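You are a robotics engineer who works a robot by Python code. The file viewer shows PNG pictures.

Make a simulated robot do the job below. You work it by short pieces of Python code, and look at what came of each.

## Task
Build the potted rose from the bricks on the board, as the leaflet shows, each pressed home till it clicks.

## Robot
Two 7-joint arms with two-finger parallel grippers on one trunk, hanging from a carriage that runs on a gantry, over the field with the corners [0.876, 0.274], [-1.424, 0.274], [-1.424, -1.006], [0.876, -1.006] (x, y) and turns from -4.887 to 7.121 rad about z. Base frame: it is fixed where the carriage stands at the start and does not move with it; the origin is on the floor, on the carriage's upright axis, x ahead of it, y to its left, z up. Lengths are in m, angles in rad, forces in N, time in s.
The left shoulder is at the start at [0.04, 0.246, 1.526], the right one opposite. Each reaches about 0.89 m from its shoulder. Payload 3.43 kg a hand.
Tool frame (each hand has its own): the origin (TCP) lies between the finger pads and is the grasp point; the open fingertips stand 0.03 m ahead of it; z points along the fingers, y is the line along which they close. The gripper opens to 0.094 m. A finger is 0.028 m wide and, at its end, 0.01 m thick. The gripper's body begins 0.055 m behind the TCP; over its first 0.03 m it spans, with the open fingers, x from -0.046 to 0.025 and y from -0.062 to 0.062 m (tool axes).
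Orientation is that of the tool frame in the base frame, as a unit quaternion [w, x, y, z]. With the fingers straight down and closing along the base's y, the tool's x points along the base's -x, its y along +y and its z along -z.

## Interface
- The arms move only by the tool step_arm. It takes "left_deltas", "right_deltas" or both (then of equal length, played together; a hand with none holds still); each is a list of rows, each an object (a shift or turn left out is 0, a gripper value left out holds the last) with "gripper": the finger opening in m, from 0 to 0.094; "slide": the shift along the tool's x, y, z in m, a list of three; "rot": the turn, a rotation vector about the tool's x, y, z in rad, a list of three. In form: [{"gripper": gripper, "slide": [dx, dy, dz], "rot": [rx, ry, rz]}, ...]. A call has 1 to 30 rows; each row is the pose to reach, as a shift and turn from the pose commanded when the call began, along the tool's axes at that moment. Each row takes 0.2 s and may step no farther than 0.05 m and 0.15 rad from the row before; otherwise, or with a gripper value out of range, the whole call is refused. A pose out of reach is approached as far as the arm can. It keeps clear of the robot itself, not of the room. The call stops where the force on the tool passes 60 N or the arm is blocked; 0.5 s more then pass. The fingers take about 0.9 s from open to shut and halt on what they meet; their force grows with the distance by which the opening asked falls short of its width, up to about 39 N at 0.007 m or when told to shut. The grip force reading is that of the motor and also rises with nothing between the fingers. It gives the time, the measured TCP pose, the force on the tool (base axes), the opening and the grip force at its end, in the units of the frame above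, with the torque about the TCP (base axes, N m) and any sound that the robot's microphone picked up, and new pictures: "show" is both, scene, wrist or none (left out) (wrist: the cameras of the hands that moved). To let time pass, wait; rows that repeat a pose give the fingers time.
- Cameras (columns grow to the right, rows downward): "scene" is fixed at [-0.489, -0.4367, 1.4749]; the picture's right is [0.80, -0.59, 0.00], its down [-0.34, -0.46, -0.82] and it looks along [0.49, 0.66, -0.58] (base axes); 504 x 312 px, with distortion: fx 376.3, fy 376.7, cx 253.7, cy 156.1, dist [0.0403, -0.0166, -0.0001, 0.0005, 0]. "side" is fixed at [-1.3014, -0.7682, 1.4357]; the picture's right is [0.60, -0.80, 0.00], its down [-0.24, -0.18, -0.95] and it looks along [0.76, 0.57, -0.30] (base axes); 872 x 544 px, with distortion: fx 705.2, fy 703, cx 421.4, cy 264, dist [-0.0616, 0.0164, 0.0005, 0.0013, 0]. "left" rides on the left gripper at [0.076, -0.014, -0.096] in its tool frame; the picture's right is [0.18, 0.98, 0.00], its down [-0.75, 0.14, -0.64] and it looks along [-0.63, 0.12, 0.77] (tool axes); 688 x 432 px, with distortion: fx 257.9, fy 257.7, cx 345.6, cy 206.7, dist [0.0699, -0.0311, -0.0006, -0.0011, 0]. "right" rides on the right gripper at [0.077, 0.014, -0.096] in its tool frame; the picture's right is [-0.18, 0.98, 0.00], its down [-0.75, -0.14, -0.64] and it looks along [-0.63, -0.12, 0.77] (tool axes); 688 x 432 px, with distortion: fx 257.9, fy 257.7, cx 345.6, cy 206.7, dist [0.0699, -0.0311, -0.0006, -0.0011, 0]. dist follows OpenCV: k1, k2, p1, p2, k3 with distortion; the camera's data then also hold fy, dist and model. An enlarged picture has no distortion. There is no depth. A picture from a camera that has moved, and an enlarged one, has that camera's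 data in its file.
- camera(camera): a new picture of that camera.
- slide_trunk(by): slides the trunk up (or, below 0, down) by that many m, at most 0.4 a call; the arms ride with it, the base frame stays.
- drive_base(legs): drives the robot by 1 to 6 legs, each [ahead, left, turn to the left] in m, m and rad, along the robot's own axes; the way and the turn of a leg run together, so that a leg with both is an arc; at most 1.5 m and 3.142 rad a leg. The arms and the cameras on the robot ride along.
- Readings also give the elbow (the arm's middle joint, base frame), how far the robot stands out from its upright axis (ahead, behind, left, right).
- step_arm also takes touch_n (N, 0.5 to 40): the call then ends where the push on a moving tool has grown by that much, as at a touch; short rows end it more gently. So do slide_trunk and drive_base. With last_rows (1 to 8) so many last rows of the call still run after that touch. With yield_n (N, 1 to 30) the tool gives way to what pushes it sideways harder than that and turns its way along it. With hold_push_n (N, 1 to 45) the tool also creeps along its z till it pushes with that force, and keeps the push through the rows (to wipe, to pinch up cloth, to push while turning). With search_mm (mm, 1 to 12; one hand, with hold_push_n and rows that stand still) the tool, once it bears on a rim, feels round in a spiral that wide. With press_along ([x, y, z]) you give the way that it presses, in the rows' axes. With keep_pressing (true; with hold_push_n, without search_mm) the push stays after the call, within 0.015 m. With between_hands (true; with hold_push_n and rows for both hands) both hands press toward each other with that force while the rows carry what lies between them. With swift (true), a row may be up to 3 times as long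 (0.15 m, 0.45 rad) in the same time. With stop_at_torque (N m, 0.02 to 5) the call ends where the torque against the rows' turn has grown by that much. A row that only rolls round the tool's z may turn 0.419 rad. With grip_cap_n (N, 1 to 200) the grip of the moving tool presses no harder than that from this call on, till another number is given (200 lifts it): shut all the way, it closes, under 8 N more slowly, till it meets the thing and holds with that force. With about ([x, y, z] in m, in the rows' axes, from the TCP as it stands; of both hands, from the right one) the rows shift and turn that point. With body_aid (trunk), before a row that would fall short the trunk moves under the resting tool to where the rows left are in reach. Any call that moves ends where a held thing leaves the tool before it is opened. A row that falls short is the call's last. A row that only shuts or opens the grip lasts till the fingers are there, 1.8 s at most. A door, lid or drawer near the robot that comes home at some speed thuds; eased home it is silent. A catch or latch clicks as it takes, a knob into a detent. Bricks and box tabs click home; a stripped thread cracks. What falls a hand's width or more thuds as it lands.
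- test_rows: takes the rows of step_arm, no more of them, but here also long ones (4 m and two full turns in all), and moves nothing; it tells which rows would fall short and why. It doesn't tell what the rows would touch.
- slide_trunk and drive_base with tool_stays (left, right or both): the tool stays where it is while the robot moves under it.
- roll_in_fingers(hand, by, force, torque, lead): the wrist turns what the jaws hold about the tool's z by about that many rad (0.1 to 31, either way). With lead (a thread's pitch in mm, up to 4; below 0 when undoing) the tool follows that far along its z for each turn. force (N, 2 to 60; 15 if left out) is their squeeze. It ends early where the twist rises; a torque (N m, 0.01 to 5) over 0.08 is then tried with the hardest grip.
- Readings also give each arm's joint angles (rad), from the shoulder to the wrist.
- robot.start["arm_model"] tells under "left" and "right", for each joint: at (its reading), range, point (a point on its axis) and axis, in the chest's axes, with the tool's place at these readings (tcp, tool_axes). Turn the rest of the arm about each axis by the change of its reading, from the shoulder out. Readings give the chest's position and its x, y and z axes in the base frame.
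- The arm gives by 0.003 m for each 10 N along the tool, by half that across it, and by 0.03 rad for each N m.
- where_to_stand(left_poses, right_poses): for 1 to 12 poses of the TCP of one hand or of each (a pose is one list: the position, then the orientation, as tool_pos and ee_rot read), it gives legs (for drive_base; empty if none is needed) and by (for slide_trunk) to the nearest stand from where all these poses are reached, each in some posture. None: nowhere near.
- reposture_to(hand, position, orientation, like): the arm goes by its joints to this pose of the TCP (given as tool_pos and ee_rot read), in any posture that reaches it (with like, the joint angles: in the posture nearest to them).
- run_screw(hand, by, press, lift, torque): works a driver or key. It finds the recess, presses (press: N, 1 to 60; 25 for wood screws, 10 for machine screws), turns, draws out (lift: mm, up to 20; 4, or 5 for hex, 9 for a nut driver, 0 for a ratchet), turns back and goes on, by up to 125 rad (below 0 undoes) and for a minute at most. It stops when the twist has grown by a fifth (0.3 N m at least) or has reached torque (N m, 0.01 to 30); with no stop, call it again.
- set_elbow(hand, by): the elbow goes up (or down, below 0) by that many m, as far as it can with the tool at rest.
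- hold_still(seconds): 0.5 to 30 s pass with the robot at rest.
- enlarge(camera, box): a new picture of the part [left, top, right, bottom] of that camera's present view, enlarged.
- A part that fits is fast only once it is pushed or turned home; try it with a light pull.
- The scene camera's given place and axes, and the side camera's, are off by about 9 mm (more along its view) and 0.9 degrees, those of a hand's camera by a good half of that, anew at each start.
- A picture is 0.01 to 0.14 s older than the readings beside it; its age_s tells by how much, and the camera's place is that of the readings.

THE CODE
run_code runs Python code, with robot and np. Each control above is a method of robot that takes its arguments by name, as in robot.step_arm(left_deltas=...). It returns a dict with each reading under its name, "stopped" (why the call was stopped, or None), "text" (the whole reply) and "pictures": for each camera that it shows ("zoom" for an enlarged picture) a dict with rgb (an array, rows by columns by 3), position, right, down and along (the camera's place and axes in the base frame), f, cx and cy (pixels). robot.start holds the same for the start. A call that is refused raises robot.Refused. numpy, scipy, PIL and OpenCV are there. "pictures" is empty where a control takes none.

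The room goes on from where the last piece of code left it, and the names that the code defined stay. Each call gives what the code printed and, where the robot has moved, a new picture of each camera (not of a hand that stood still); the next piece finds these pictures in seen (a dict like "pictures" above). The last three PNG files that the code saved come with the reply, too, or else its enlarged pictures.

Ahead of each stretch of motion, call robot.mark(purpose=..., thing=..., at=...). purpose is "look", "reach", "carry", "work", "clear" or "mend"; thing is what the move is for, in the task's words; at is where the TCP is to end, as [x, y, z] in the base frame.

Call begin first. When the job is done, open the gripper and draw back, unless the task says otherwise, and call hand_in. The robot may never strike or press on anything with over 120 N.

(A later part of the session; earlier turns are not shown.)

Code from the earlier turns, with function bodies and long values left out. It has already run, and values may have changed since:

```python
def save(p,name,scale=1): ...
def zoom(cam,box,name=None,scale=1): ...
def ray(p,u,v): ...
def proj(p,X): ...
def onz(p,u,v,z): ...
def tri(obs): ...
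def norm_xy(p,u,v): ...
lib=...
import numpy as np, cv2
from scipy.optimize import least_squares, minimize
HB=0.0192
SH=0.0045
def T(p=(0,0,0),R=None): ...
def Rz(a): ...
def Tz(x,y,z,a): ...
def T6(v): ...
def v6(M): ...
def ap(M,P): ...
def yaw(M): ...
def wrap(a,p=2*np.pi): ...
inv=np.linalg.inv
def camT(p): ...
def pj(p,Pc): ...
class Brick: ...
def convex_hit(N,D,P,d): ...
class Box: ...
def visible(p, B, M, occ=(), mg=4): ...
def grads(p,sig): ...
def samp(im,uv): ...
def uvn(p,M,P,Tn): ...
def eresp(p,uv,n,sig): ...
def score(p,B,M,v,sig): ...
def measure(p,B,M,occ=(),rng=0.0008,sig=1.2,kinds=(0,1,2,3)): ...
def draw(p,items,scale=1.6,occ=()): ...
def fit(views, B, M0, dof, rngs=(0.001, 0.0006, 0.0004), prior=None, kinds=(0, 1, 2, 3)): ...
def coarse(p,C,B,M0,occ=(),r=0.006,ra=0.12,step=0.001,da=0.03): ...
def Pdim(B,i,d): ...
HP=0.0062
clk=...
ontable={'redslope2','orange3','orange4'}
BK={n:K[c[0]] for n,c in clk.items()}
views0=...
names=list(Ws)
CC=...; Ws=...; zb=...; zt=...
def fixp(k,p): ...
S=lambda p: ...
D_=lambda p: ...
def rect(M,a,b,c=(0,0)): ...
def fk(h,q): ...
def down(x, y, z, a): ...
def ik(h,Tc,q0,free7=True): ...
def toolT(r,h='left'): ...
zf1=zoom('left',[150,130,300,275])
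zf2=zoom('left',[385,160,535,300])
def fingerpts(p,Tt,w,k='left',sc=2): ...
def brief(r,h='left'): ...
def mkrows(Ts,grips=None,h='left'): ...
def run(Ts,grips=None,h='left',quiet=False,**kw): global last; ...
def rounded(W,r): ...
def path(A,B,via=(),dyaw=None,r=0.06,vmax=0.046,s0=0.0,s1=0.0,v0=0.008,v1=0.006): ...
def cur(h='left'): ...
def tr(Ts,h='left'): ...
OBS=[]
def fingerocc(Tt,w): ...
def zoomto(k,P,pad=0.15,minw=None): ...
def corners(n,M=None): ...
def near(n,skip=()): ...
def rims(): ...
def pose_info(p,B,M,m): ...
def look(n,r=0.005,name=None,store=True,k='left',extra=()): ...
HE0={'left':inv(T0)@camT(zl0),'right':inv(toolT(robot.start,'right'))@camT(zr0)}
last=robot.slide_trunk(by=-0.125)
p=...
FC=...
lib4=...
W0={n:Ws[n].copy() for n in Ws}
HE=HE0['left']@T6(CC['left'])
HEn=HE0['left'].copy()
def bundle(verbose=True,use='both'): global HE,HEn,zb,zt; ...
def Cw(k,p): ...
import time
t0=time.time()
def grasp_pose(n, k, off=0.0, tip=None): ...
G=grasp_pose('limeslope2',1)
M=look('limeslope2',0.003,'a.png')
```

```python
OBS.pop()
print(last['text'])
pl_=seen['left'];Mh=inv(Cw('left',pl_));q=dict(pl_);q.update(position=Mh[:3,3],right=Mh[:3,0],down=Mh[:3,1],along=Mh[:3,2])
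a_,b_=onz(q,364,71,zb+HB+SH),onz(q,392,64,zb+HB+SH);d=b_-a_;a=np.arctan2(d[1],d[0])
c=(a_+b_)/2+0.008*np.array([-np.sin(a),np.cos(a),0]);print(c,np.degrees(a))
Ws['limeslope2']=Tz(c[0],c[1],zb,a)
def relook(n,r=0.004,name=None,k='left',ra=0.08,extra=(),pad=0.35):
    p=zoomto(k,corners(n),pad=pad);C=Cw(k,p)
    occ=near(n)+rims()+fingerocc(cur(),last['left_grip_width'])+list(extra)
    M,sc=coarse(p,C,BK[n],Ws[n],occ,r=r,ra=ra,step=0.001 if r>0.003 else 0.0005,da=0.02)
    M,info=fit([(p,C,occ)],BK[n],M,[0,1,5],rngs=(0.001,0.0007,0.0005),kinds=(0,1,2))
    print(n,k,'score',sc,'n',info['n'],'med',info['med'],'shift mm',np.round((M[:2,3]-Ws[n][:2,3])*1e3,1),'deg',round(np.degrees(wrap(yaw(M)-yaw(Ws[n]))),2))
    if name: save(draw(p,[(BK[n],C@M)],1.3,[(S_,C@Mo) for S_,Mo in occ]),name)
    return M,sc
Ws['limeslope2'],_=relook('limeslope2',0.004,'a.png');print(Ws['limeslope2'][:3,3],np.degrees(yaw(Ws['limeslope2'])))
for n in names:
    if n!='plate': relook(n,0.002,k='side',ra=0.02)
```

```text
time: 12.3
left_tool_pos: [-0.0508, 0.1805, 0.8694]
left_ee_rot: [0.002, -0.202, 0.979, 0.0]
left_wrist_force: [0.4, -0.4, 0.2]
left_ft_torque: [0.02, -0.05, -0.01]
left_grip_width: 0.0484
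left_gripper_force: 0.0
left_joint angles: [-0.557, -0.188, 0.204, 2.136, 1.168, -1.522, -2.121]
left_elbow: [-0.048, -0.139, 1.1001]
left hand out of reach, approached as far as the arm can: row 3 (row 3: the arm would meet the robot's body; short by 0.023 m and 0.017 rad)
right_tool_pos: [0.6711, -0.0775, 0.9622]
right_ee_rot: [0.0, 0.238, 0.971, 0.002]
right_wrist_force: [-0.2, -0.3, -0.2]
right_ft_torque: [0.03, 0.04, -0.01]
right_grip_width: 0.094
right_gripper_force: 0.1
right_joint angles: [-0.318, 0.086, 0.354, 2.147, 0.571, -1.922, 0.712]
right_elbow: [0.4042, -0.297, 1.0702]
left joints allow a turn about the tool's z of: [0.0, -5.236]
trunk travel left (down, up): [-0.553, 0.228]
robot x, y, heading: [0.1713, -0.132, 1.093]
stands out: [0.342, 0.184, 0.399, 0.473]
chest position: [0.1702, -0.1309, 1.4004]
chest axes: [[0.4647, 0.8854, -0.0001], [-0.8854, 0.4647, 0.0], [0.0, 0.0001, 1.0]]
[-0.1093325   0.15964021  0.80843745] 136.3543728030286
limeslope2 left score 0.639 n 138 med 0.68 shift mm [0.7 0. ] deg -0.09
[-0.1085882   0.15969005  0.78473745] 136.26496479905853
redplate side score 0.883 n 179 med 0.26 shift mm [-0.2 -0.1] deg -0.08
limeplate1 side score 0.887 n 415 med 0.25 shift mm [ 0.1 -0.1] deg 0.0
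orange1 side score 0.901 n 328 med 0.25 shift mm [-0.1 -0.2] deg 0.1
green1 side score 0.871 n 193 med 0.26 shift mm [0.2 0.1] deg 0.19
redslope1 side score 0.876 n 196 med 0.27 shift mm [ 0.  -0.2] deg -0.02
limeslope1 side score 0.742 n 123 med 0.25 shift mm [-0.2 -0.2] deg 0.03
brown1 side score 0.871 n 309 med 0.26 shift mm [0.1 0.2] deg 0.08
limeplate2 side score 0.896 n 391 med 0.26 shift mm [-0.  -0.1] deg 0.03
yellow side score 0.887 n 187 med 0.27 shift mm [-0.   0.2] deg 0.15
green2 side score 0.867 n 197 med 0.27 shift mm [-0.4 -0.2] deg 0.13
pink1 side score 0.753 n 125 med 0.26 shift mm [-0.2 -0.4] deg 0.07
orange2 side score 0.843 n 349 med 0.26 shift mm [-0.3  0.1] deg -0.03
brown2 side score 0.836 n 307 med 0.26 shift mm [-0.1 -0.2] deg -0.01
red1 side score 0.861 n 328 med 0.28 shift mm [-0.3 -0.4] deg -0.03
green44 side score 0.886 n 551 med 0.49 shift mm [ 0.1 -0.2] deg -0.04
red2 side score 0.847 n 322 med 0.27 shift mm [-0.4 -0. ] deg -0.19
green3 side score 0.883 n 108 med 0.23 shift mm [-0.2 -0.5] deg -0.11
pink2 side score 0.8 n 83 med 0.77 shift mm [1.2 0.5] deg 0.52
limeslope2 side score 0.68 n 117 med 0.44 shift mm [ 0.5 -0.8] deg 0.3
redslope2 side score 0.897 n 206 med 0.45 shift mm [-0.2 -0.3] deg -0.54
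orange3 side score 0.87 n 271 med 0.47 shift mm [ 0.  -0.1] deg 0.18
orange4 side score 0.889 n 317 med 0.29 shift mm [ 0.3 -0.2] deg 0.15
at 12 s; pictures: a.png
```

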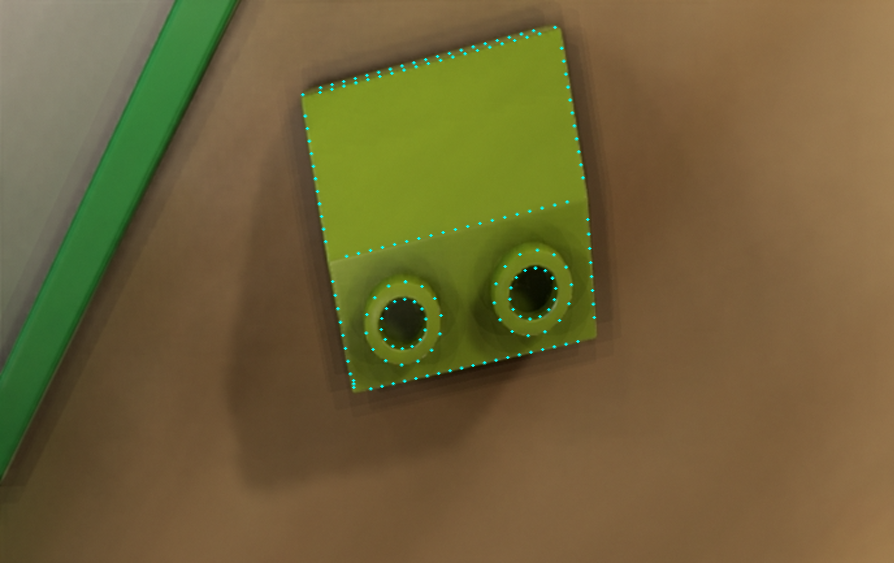

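```python
OBS[:]=[o for o in OBS if o['n']!='limeslope2'];W0.pop('limeslope2')
def chest(r=None):
    r=r or last;return T(r['chest position'],np.array(r['chest axes']).T)
print(np.round((chest()@fk('left',last['left_joint angles'])[0])[:3,3],4),last['left_tool_pos'])
def probe(hd,sh,seqs,rel=94):
    a=np.radians(hd);c=np.array(sh)-Rz(a)@[0.04,0.2462,0];X_=chest()@inv(Tz(*c,a));out=[]
    for seq in seqs:
        Ts=[chest()@down(0.38,0.36,-0.5,np.radians(110))]
        for n,z in seq:
            P=Ws[n][:2,3];Ts.append(X_@down(*P,z,np.arctan2(P[1]-sh[1],P[0]-sh[0])+np.radians(rel)))
        t=tr(Ts);out.append('ok' if t.startswith('every') else t[27:130])
    return out
seqs=[[('limeslope2',0.88),('limeslope2',0.82),('limeslope2',0.88),('plate',0.88),('plate',0.82),('plate',0.9),('pink2',0.9),('pink2',0.82)],
[('green2',0.88),('green2',0.82),('green2',0.88),('plate',0.93),('plate',0.88),('plate',0.93),('redplate',0.88),('redplate',0.815),('redplate',0.88),('plate',1.01)],
[('green1',0.88),('green1',0.82),('green1',0.88),('plate',0.93),('orange4',0.88),('orange4',0.81),('limeplate2',0.88),('limeplate2',0.815)]]
for hd,sh in((62.6,(-0.03,0.02,1.40)),(62.6,(-0.02,-0.05,1.34)),(50,(-0.02,-0.05,1.34)),(75,(-0.02,-0.05,1.34)),(62.6,(0.0,-0.08,1.30))):
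    print(hd,sh,*probe(hd,sh,seqs),sep='\n   ')
```

```text
[-0.0508  0.1799  0.8704] [-0.0508, 0.1805, 0.8694]
62.6
   (-0.03, 0.02, 1.4)
    row 3, 4, 5, 6, 7 (row 3: the arm would meet the robot's body; short by 0.058 m and 0.0 rad; another p
    row 5, 6, 7 (row 5: the arm would meet the robot's body; short by 0.029 m and 0.07 rad; another postur
    row 5, 8 (row 5: the arm would meet the robot's body; short by 0.032 m and 0.087 rad; another posture 
62.6
   (-0.02, -0.05, 1.34)
    row 5, 6, 7 (row 5: the arm would meet the robot's body; short by 0.011 m and 0.035 rad; another postu
    row 6, 11 (row 6: the arm would meet the robot's body; short by 0.016 m and 0.0 rad; another posture o
   ok
50
   (-0.02, -0.05, 1.34)
   ok
    row 11 (row 11: joint 6 at its end (1 is at the shoulder); short by 0.46 m and 0.942 rad; another post
   ok
75
   (-0.02, -0.05, 1.34)
    row 5, 6, 7, 8 (row 5: the arm would meet the robot's body; short by 0.06 m and 0.157 rad; another pos
    row 5, 6, 7, 11 (row 5: the arm would meet the robot's body; short by 0.049 m and 0.087 rad; another p
    row 5 (row 5: the arm would meet the robot's body; short by 0.062 m and 0.157 rad; another posture of 
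62.6
   (0.0, -0.08, 1.3)
    row 8 (row 8: joint 6 at its end (1 is at the shoulder); short by 0.218 m and 0.454 rad; another postu
    row 5, 8, 11 (row 5: joint 6 at its end (1 is at the shoulder); short by 0.431 m and 0.82 rad; another
    row 5, 6 (row 5: joint 6 at its end (1 is at the shoulder); short by 0.585 m and 1.361 rad; another po
at 12 s; pictures: scene, side
```

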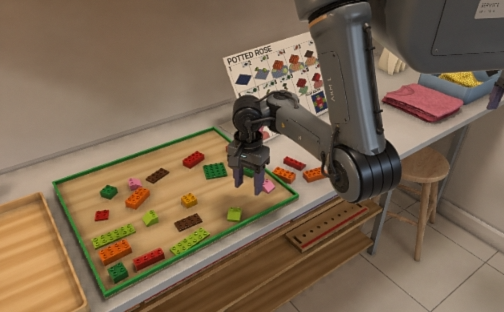

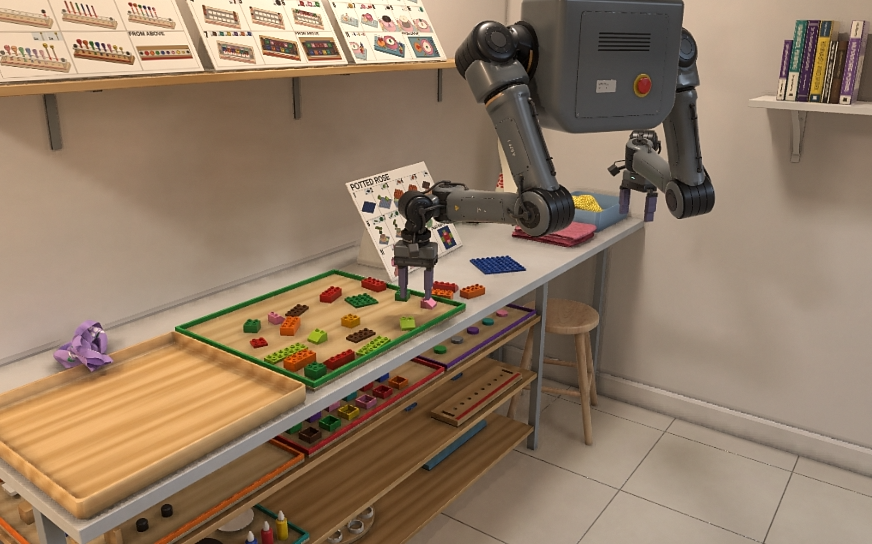

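```python
seqs=[[('limeslope2',0.88),('limeslope2',0.82),('limeslope2',0.88),('plate',0.88),('plate',0.82),('plate',0.9),('pink2',0.9),('pink2',0.82),('pink2',0.93)],
[('green2',0.88),('green2',0.82),('green2',0.88),('plate',0.93),('plate',0.88),('plate',0.93),('redplate',0.88),('redplate',0.815),('redplate',0.88),('plate',0.96),('plate',0.98),('plate',1.0)],
[('green1',0.88),('green1',0.82),('green1',0.88),('plate',0.93),('orange4',0.88),('orange4',0.81),('limeplate2',0.88),('limeplate2',0.815)]]
for hd,sh in((45,(-0.02,-0.05,1.35)),(45,(-0.02,-0.07,1.33)),(40,(-0.02,-0.06,1.35)),(50,(-0.02,-0.05,1.37)),(50,(-0.02,-0.07,1.35)),(54,(-0.02,-0.06,1.35)),(45,(-0.02,-0.03,1.37)),(45,(0,-0.05,1.35))):
    print(hd,sh,*probe(hd,sh,seqs),sep='\n   ')
```

```text
45
   (-0.02, -0.05, 1.35)
   ok
   ok
   ok
45
   (-0.02, -0.07, 1.33)
   ok
    row 11 (row 11: joint 6 at its end (1 is at the shoulder); short by 0.327 m and 0.663 rad; another pos
   ok
40
   (-0.02, -0.06, 1.35)
   ok
   ok
   ok
50
   (-0.02, -0.05, 1.37)
   ok
   ok
   ok
50
   (-0.02, -0.07, 1.35)
   ok
   ok
   ok
54
   (-0.02, -0.06, 1.35)
   ok
   ok
   ok
45
   (-0.02, -0.03, 1.37)
    row 3 (row 3: the arm would meet the robot's body; short by 0.016 m and 0.0 rad; another posture of th
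   ok
    row 8 (row 8: the arm would meet the robot's body; short by 0.248 m and 0.977 rad; another posture of 
45
   (0, -0.05, 1.35)
   ok
   ok
   ok
at 12 s; pictures: scene, side
```

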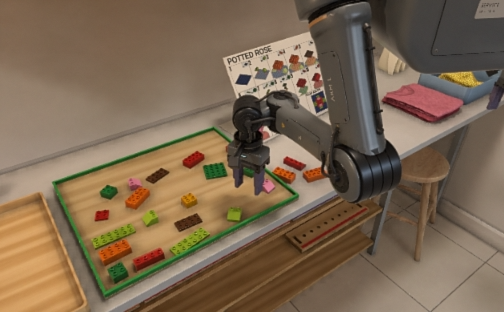

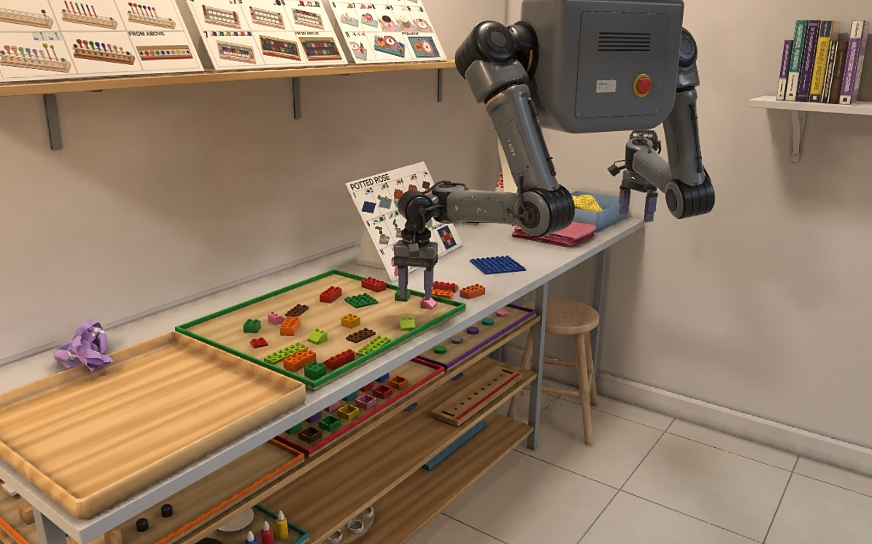

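```python
HD=np.radians(48);ctr=np.array([-0.02,-0.065,0])-Rz(HD)@[0.04,0.2462,0]
Ch=chest();dth=HD-yaw(Ch);leg=Rz(-(yaw(Ch)+dth/2))@(ctr-Ch[:3,3]);print(leg[:2],dth)
G=grasp_pose('limeslope2',1,-0.003)
robot.mark(purpose='reach',thing='lime slope brick',at=G[:3,3].tolist())
last=robot.drive_base(legs=[[float(leg[0]),float(leg[1]),float(dth)]],tool_stays='left');brief(last)
last=robot.slide_trunk(by=-0.04,tool_stays='left');brief(last)
print(np.round(ap(chest(),[0.04,0.2462,0]),3),np.degrees(yaw(chest())))
```

```text
[-0.12494084 -0.04555371] -0.24971082020478708
left t15.8 [-0.0501  0.1826  0.8723] a-156.7 tilt [0.002  0.0004] F [0.4, -0.9, 0.0] Tq [0.01, 0.02, -0.02] w 0.0484 0.0 q [-0.361, -0.063, 0.428, 1.963, 1.197, -1.674, -2.049] stop: None
left t17.2 [-0.05    0.1824  0.872 ] a-156.7 tilt [ 0.0024 -0.0016] F [0.2, -0.3, -0.2] Tq [-0.01, -0.02, 0.02] w 0.0484 0.0 q [-0.468, 0.086, 0.326, 2.091, 1.171, -1.81, -1.85] stop: None
[-0.019 -0.063  1.36 ] 48.04004403124878
at 17 s; pictures: scene, right, side
```

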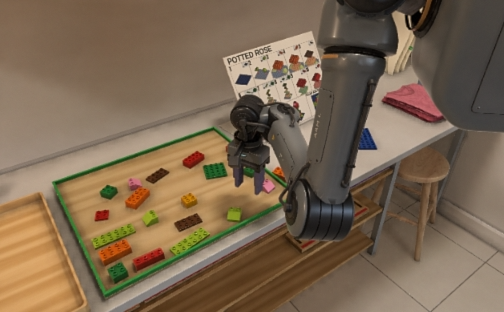

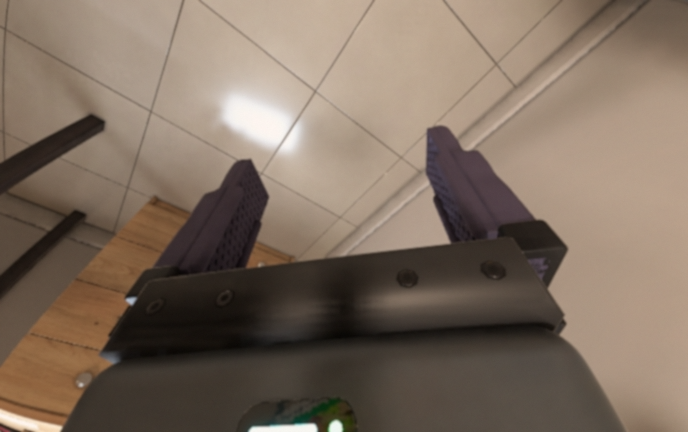

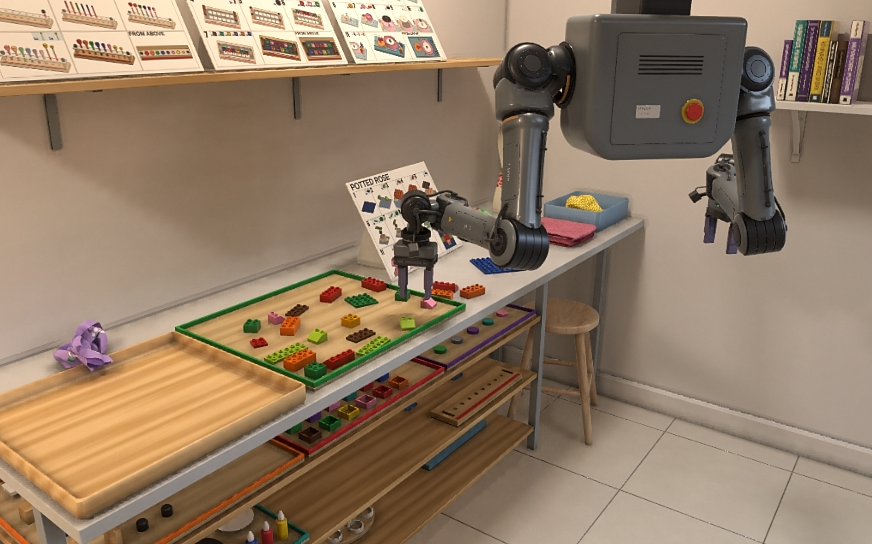

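```python
def safe(Ts,grips=None,**kw):
    S_=Ts if len(Ts)<=30 else [Ts[i] for i in np.linspace(0,len(Ts)-1,30).round().astype(int)]
    t=tr(S_,kw.get('h','left'))
    if not t.startswith('every'): raise RuntimeError(t)
    return run(Ts,grips,**kw)
def up(M,d): return T((0,0,d))@M
Ws['limeslope2'],_=relook('limeslope2',0.004)
G=grasp_pose('limeslope2',1,-0.003)
P=path(cur(),up(G,0.028),[up(G,0.048)[:3,3]])
safe(P,[0.041]*len(P))
Ws['limeslope2'],_=relook('limeslope2',0.003,'a.png',pad=1.0)
```

```text
limeslope2 left score 0.81 n 138 med 0.87 shift mm [ 0.2 -0.1] deg 0.03
left t18.7 [-0.1079  0.1609  0.8496] a-133.8 tilt [ 0.0034 -0.0029] F [0.4, 0.4, 0.8] Tq [-0.02, -0.03, 0.03] w 0.0413 0.1 q [-0.417, -0.11, 0.6, 2.04, 1.154, -1.733, -1.777] stop: None
   > left joints allow a turn about the tool's z of: [0.873, -1.047]
limeslope2 left score 0.788 n 155 med 0.89 shift mm [-1.3  1.5] deg 0.11
at 19 s; pictures: scene, left, side, a.png
```

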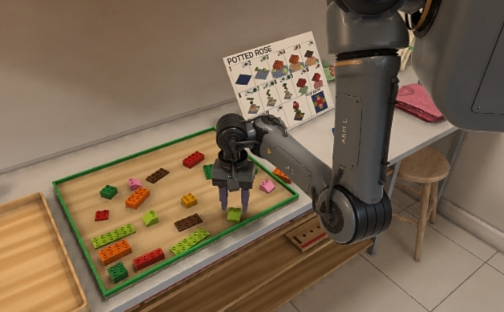

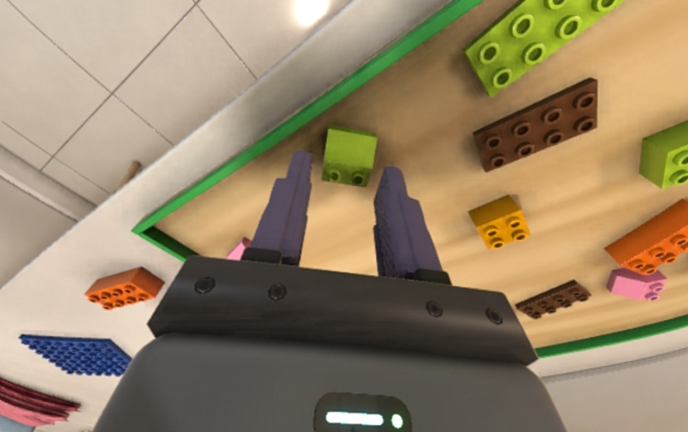

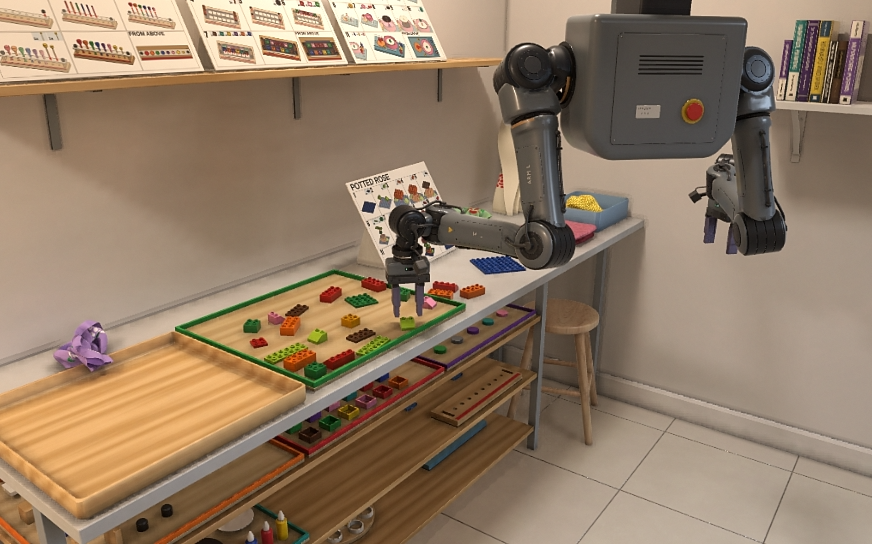

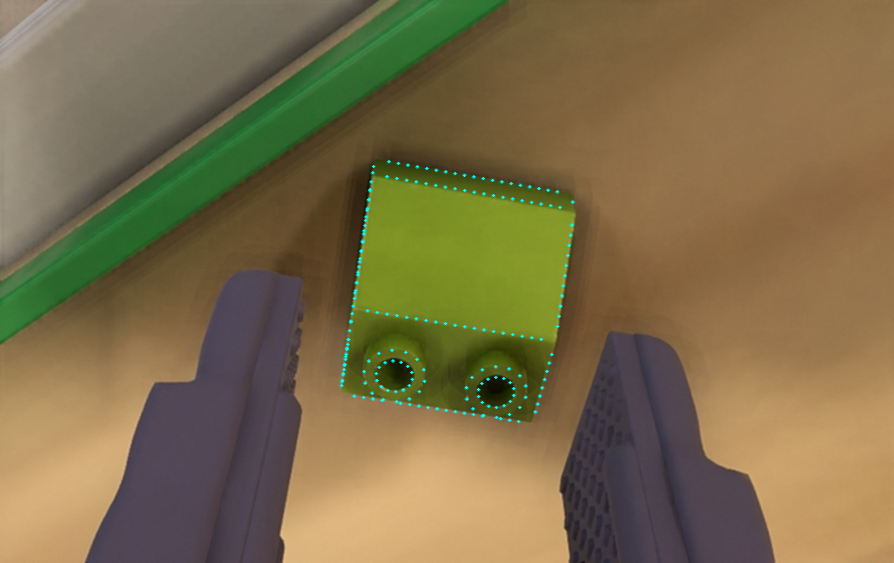

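```python
def Cw(k,p):
    if k=='left': return inv(cur()@HE)
    return inv(camT(p)@T6(CC[k]))
for n in('brown1','yellow'): look(n,0.004)
Ws['limeslope2'],_=relook('limeslope2',0.003,pad=1.0)
G=grasp_pose('limeslope2',1,-0.003)
safe(path(cur(),G,[up(G,0.018)[:3,3]]),touch_n=5)
if not last['stopped']:
    M,_=relook('limeslope2',0.003,pad=1.0)
    run([cur()],[0.0])
def inhand(n,M0=None,name=None,r=0.003,prior=(0.004,0.002,0.002,0.02,0.03,0.02)):
    # pose of the held brick in the tool frame
    B=BK[n];M0=held if M0 is None else M0
    p=zoomto('left',corners(n,cur()@M0),pad=0.3);C=inv(HE);occ=fingerocc(np.eye(4),last['left_grip_width'])
    M,sc=coarse(p,C,B,M0,occ,r=r,ra=0.04,step=0.0005,da=0.02)
    M,info=fit([(p,C,occ)],B,M,range(6),rngs=(0.001,0.0007,0.0005,0.0004),prior=prior,kinds=(0,1,2))
    F=np.diag([1,-1,-1,1.])@M;a=yaw(F);tl=v6(F@Tz(0,0,0,-a))
    print('held',n,'score',sc,'n',info['n'],'med',info['med'],'tool xyz mm',np.round(M[:3,3]*1e3,2),'yaw',round(np.degrees(a),2),'tilt deg',np.round(np.degrees(tl[3:5]),2))
    if name: save(draw(p,[(B,C@M)],1.6,[(S_,C@Mo) for S_,Mo in occ]),name)
    return M
held=inv(cur())@Ws['limeslope2'];print(np.round(held[:3,3]*1e3,2))
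held=inhand('limeslope2',name='a.png')
```

```text
brown1 score 0.783 n 335 med 0.45 shift mm [-0.7  2.   1.2] rot deg [0.19 0.28 0.04]
yellow score 0.95 n 210 med 0.36 shift mm [-0.5  3.4  0.2] rot deg [ 0.06 -0.07 -0.  ]
limeslope2 left score 0.769 n 159 med 0.66 shift mm [1.3 0.3] deg -0.14
left t20.2 [-0.1036  0.1639  0.8233] a-133.5 tilt [-0.0071  0.0013] F [0.2, 0.3, 1.1] Tq [0.01, 0.0, 0.01] w 0.0413 0.1 q [-0.316, -0.188, 0.682, 1.958, 1.152, -1.627, -1.881] stop: None
   > left joints allow a turn about the tool's z of: [0.349, -5.061]
limeslope2 left score 0.752 n 144 med 0.79 shift mm [ 1.1 -0.3] deg 0.29
left t20.9 [-0.1035  0.1639  0.8232] a-133.5 tilt [-0.0071  0.0013] F [0.0, -0.1, 0.2] Tq [-0.02, 0.01, -0.01] w 0.0305 38.9 q [-0.316, -0.188, 0.682, 1.957, 1.152, -1.627, -1.88] stop: None
   > left joints allow a turn about the tool's z of: [0.349, -5.061]
[ 5.01  1.56 38.49]
held limeslope2 score 0.753 n 111 med 0.62 tool xyz mm [ 3.88  0.19 40.01] yaw -88.99 tilt deg [-2.   -0.79]
at 21 s; pictures: scene, left, side, a.png
```

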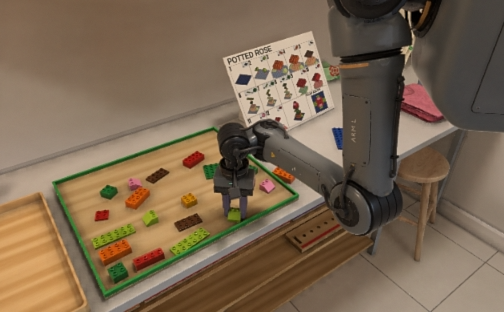

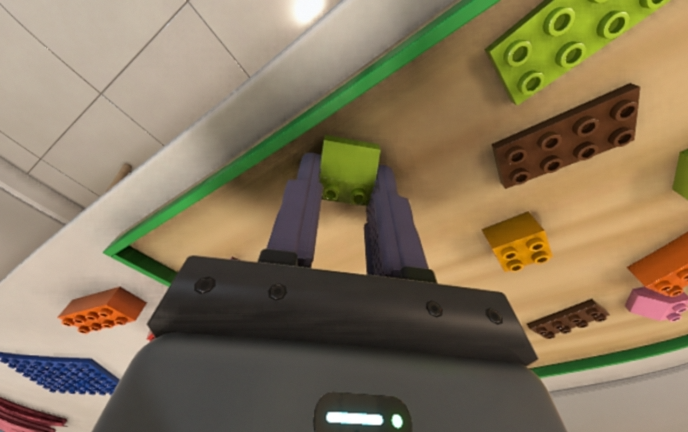

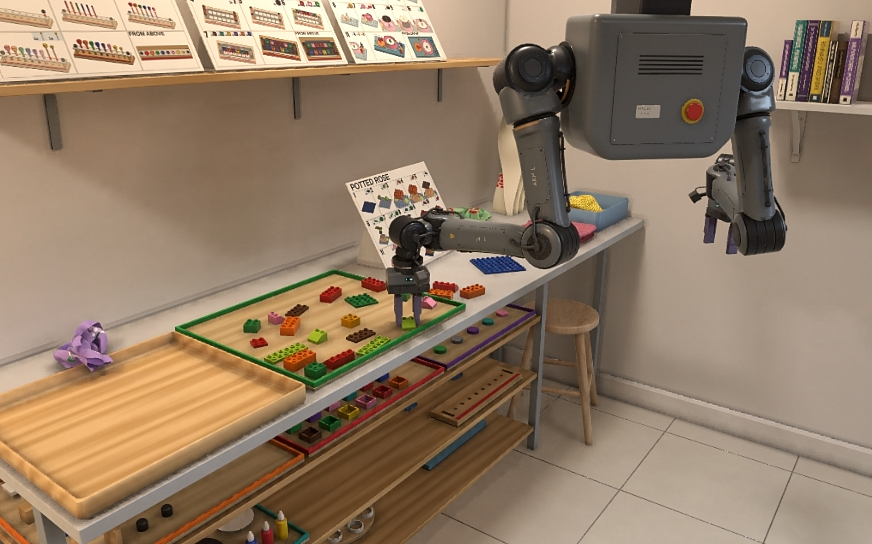

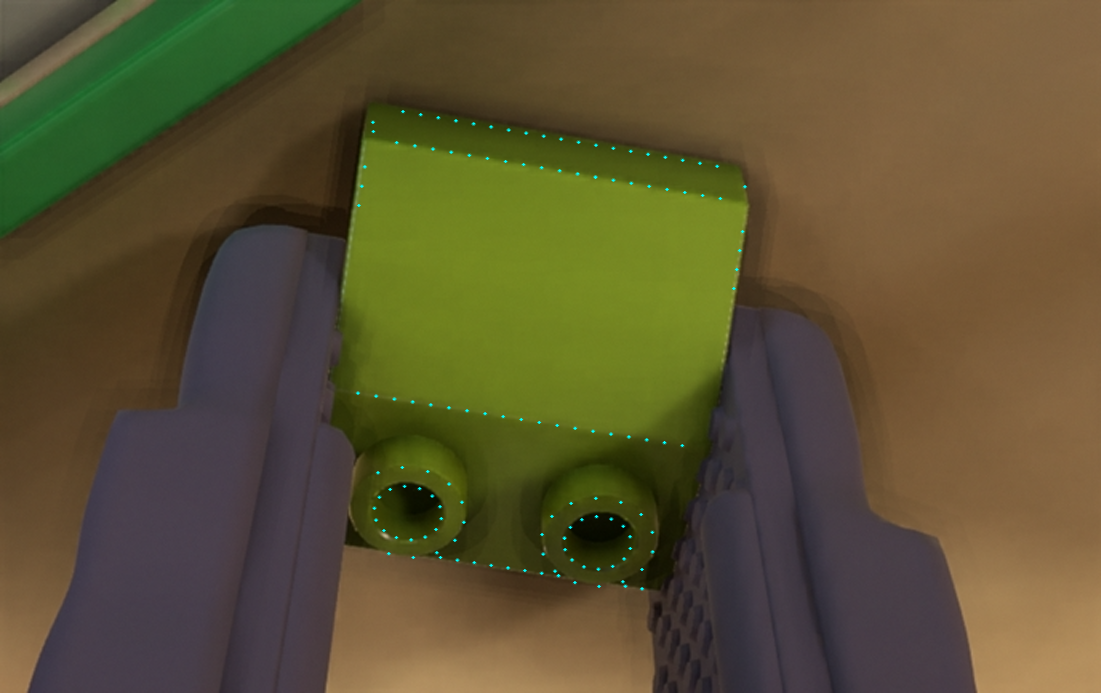

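```python
lib=lib.replace("(b,LIP),(0,h)","(b,LIP),(CREST,h)").replace("PITCH=0.016; HB=0.0192; HP=0.0064; SH=0.0045; SRO=0.0047; SRI=0.003; GAP=0.0001; LIP=0.0058","PITCH=0.016")
CREST=0.0;exec(lib)
def mkK():
    return {'b24':Brick(4,2,HB),'b22':Brick(2,2,HB),'p24':Brick(4,2,HP),'p26':Brick(6,2,HP),'p44':Brick(4,4,HP),'p22':Brick(2,2,HP),'s22':Brick(2,2,HB,True),'s24':Brick(4,2,HB,True)}
K=mkK();kind={n:c[0] for n,c in clk.items()}
SV=[]
Ws['limeslope2']=cur()@held;Ws['limeslope2']=Tz(*Ws['limeslope2'][:2,3],zb,yaw(Ws['limeslope2']))
for k,ns in (('left',['limeslope2','brown1','yellow']),('side',['limeslope1','pink1','redslope1','orange1','green2','yellow','redplate','brown1','limeplate1','orange2']),('scene',['limeslope1','pink1','redslope1','orange1','redplate','limeplate1'])):
    for n in ns:
        p=zoomto(k,corners(n),pad=0.3);C=Cw(k,p);occ=near(n)+rims()+fingerocc(cur(),last['left_grip_width'])
        M,sc=coarse(p,C,BK[n],Ws[n],occ,r=0.005,ra=0.02,step=0.0005,da=0.02)
        SV.append([k,n,p,C@M,[(S_,C@Mo) for S_,Mo in occ]])
pars=['HB','HP','SH','SRI','SRO','GAP','LIP','CREST']
for it in range(3):
    K=mkK();dP={kk:[] for kk in K}
    for q_ in pars:
        globals()[q_]+=1e-7;K2=mkK();globals()[q_]-=1e-7
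        for kk in K: dP[kk].append((K2[kk].P-K[kk].P)/1e-7)
    dP={kk:np.array(v) for kk,v in dP.items()}
    ms=[measure(p,K[kind[n]],M,occ,0.0007 if it<2 else 0.0005) for k,n,p,M,occ in SV]
    def res(x):
        r=[]
        for j,((k,n,p,M,occ),(i,q,nn,w)) in enumerate(zip(SV,ms)):
            P=K[kind[n]].P[i]+np.tensordot(x[:8],dP[kind[n]][:,i],1);d=x[8+4*j:12+4*j]
            r+=[((pj(p,ap(M@Tz(*d),P))-q)*nn).sum(1)*w,[d[2]/0.001]]
        return np.concatenate(r)
    r=least_squares(res,np.zeros(8+4*len(SV)),loss='soft_l1',f_scale=0.5,x_scale=1e-3)
    for q_,d in zip(pars,r.x): globals()[q_]+=d
    for j,s_ in enumerate(SV): s_[3]=s_[3]@Tz(*r.x[8+4*j:12+4*j])
    print({q_:round(globals()[q_]*1e3,2) for q_ in pars},np.median(abs(r.fun)))
K=mkK()
for j,nm in((0,'a.png'),(3,'b.png'),(6,'c.png')):
    k,n,p,M,occ=SV[j];save(draw(p,[(K[kind[n]],M)],1.6,occ),nm)
```

```text
{'HB': np.float64(18.89), 'HP': np.float64(5.94), 'SH': np.float64(4.3), 'SRI': np.float64(2.85), 'SRO': np.float64(4.62), 'GAP': np.float64(0.25), 'LIP': np.float64(6.65), 'CREST': np.float64(-0.19)} 0.26293662252169164
{'HB': np.float64(18.88), 'HP': np.float64(5.95), 'SH': np.float64(4.28), 'SRI': np.float64(2.85), 'SRO': np.float64(4.62), 'GAP': np.float64(0.25), 'LIP': np.float64(6.79), 'CREST': np.float64(-0.21)} 0.25580400262475944
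{'HB': np.float64(18.88), 'HP': np.float64(5.94), 'SH': np.float64(4.28), 'SRI': np.float64(2.85), 'SRO': np.float64(4.62), 'GAP': np.float64(0.26), 'LIP': np.float64(6.82), 'CREST': np.float64(-0.2)} 0.24915131918015337
at 21 s; pictures: a.png, b.png, c.png
```

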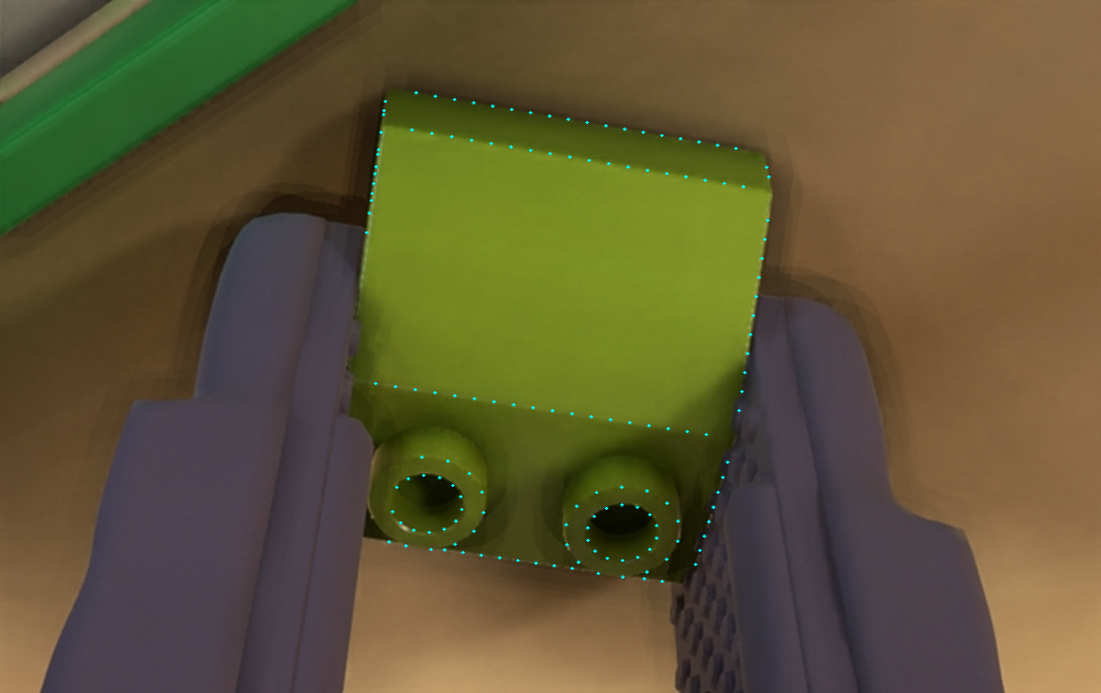

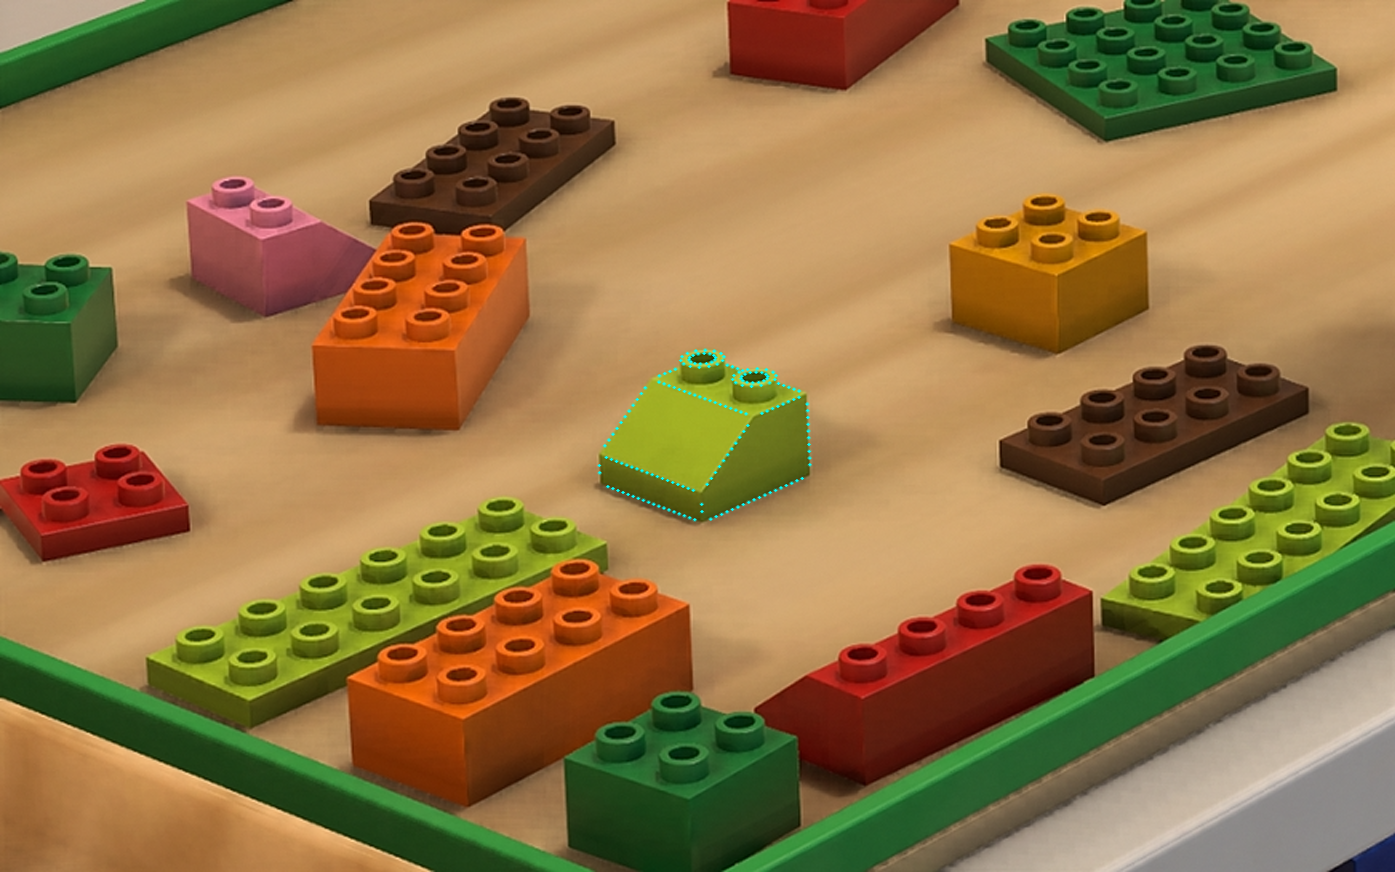

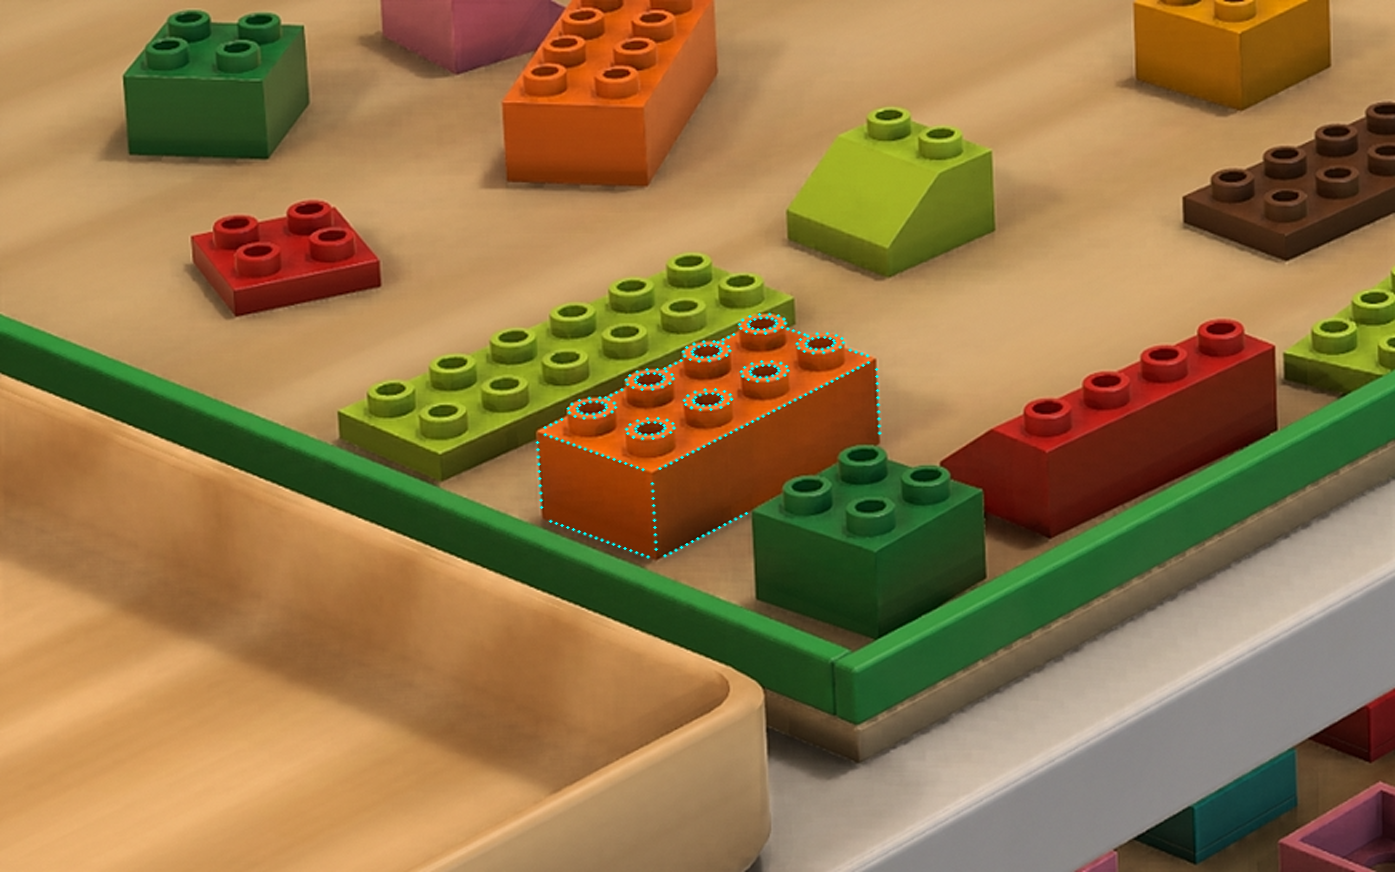

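```python
BK={n:K[kind[n]] for n in kind};PL=Brick(8,8,HP);BK['plate']=PL
lib5=r'''
PB,PP=0.0192,0.0064
Z=np.cumsum([PP,PB,PB,PP,PB,PP,PB,PP,PB,PP,PB,PB,PB])
parts={'plate':np.eye(4)}   # placed parts, in the plate's frame
def sync():
    for n in parts: Ws[n]=Ws['plate']@parts[n]
def asm_fit(views,M0,use,dof=range(6),prior=(0.01,0.01,0.003,0.004,0.004,0.05),rngs=(0.001,0.0007,0.0005),piv=0.0):
    dof=list(dof);x=np.zeros(len(dof));Pv=T((0,0,piv))
    def mk(x):
        d=np.zeros(6);d[dof]=x;return M0@Pv@T6(d)@inv(Pv)
    for rng in rngs:
        M=mk(x);ms=[]
        for p,C,occ in views:
            for n in use:
                oc=[(S_,C@Mo) for S_,Mo in occ]+[(BK[o],C@M@parts[o]) for o in parts if o!=n]
                m=measure(p,BK[n],C@M@parts[n],oc,rng,kinds=(0,1,2))
                if len(m[0]): ms.append((p,C,n,m))
        def res(x):
            M=mk(x);return np.concatenate([((pj(p,ap(C@M@parts[n],BK[n].P[i]))-q)*nn).sum(1)*w for p,C,n,(i,q,nn,w) in ms]+[x/np.array(prior)[dof]*2])
        s=least_squares(res,x,loss='soft_l1',f_scale=0.5,x_scale=[1e-3 if d<3 else 2e-2 for d in dof]);x=s.x
    return mk(x),len(s.fun),round(float(np.median(abs(s.fun))),2)
def lookmodel(heldn=None,name=None,r=0.004,top=None,use=None):
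    sync();Tt=cur();C=Cw('left',None)
    occ=fingerocc(Tt,last['left_grip_width'])+([(BK[heldn],Tt@held)] if heldn else [])
    p=zoomto('left',corners('plate'),pad=0.05)
    M,sc=coarse(p,C,PL,Ws['plate'],occ+[(BK[o],Ws[o]) for o in parts if o!='plate'],r=r,ra=0.03,step=0.001,da=0.01)
    views=[(p,C,occ)];piv=0.0
    if top:
        p2=zoomto('left',np.concatenate([corners(n,M@parts[n]) for n in top]+([corners(heldn,Tt@held)] if heldn else [])),pad=0.1);views.append((p2,C,occ))
    M=Tz(*M[:3,3],yaw(M))
    M,nn,med=asm_fit(views,M,use or list(parts))
    print('model score',sc,'n',nn,'med',med,'shift mm',np.round((M[:3,3]-Ws['plate'][:3,3])*1e3,1),'yaw',round(np.degrees(yaw(M)),2),'tilt',np.round(M[:2,2],4),'pos',np.round(M[:3,3],4))
    Ws['plate']=M;sync()
    if name:
        pp=views[-1][0];save(draw(pp,[(BK[n],C@Ws[n]) for n in parts]+([(BK[heldn],C@Tt@held)] if heldn else []),1.8,[(S_,C@Mo) for S_,Mo in occ[:5]]),name)
    return sc
def level(M): return Tz(*M[:3,3],yaw(M))
def place_pose(tl): return Ws['plate']@tl@inv(held)
def relerr(tl):
    d=inv(Ws['plate']@tl)@cur()@held;v=v6(d);w=(Ws['plate']@tl)[:3,:3]
    print('brick vs target (its axes): mm',np.round(v[:3]*1e3,2),'deg',np.round(np.degrees(v[3:]),2));return v
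def carry_path(Gt,zc,dyaw=None,via=(),lift=0.02,drop=0.015):
    A=cur();a=A[:3,3].copy();b=Gt[:3,3].copy();a[2]=max(zc[0],a[2]);b[2]=max(zc[1],b[2])
    return path(A,Gt,[a,*via,b],dyaw=dyaw,s0=lift,s1=drop)
'''
open('lib5.py','w').write(lib5);exec(lib5)
held=inhand('limeslope2',M0=inv(cur())@Ws['limeslope2'],prior=(0.004,0.002,0.001,0.01,0.01,0.02))
tl=Tz(-0.048,0,Z[0],np.pi/2);Gt=place_pose(tl)
robot.mark(purpose='carry',thing='lime slope brick',at=Gt[:3,3].tolist())
safe(carry_path(up(Gt,0.018),(0.89,0.89)))
held=inhand('limeslope2',name='a.png',prior=(0.004,0.002,0.001,0.01,0.01,0.02));lookmodel('limeslope2','b.png',r=0.006);relerr(tl)
```

```text
held limeslope2 score 0.756 n 129 med 0.41 tool xyz mm [ 5.71 -0.86 37.2 ] yaw -89.96 tilt deg [ 0.29 -0.64]
left t24.9 [0.3994 0.2663 0.8391] a143.0 tilt [0.012  0.0044] F [-0.1, -0.3, 0.1] Tq [0.0, 0.0, 0.02] w 0.0305 38.5 q [0.433, -0.105, -0.185, 1.11, 0.372, -1.539, -1.642] stop: None
   > left joints allow a turn about the tool's z of: [4.189, -1.92]
held limeslope2 score 0.874 n 129 med 0.41 tool xyz mm [ 5.76 -0.86 36.85] yaw -89.9 tilt deg [ 0.08 -0.31]
model score 0.719 n 950 med 0.26 shift mm [-0.3  0.4 -0.1] yaw -37.01 tilt [ 0.0028 -0.0047] pos [0.4341 0.2418 0.7771]
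brick vs target (its axes): mm [-1.78  0.09 18.45] deg [-0.38 -0.42  0.13]
at 25 s; pictures: scene, left, side, a.png, b.png
```

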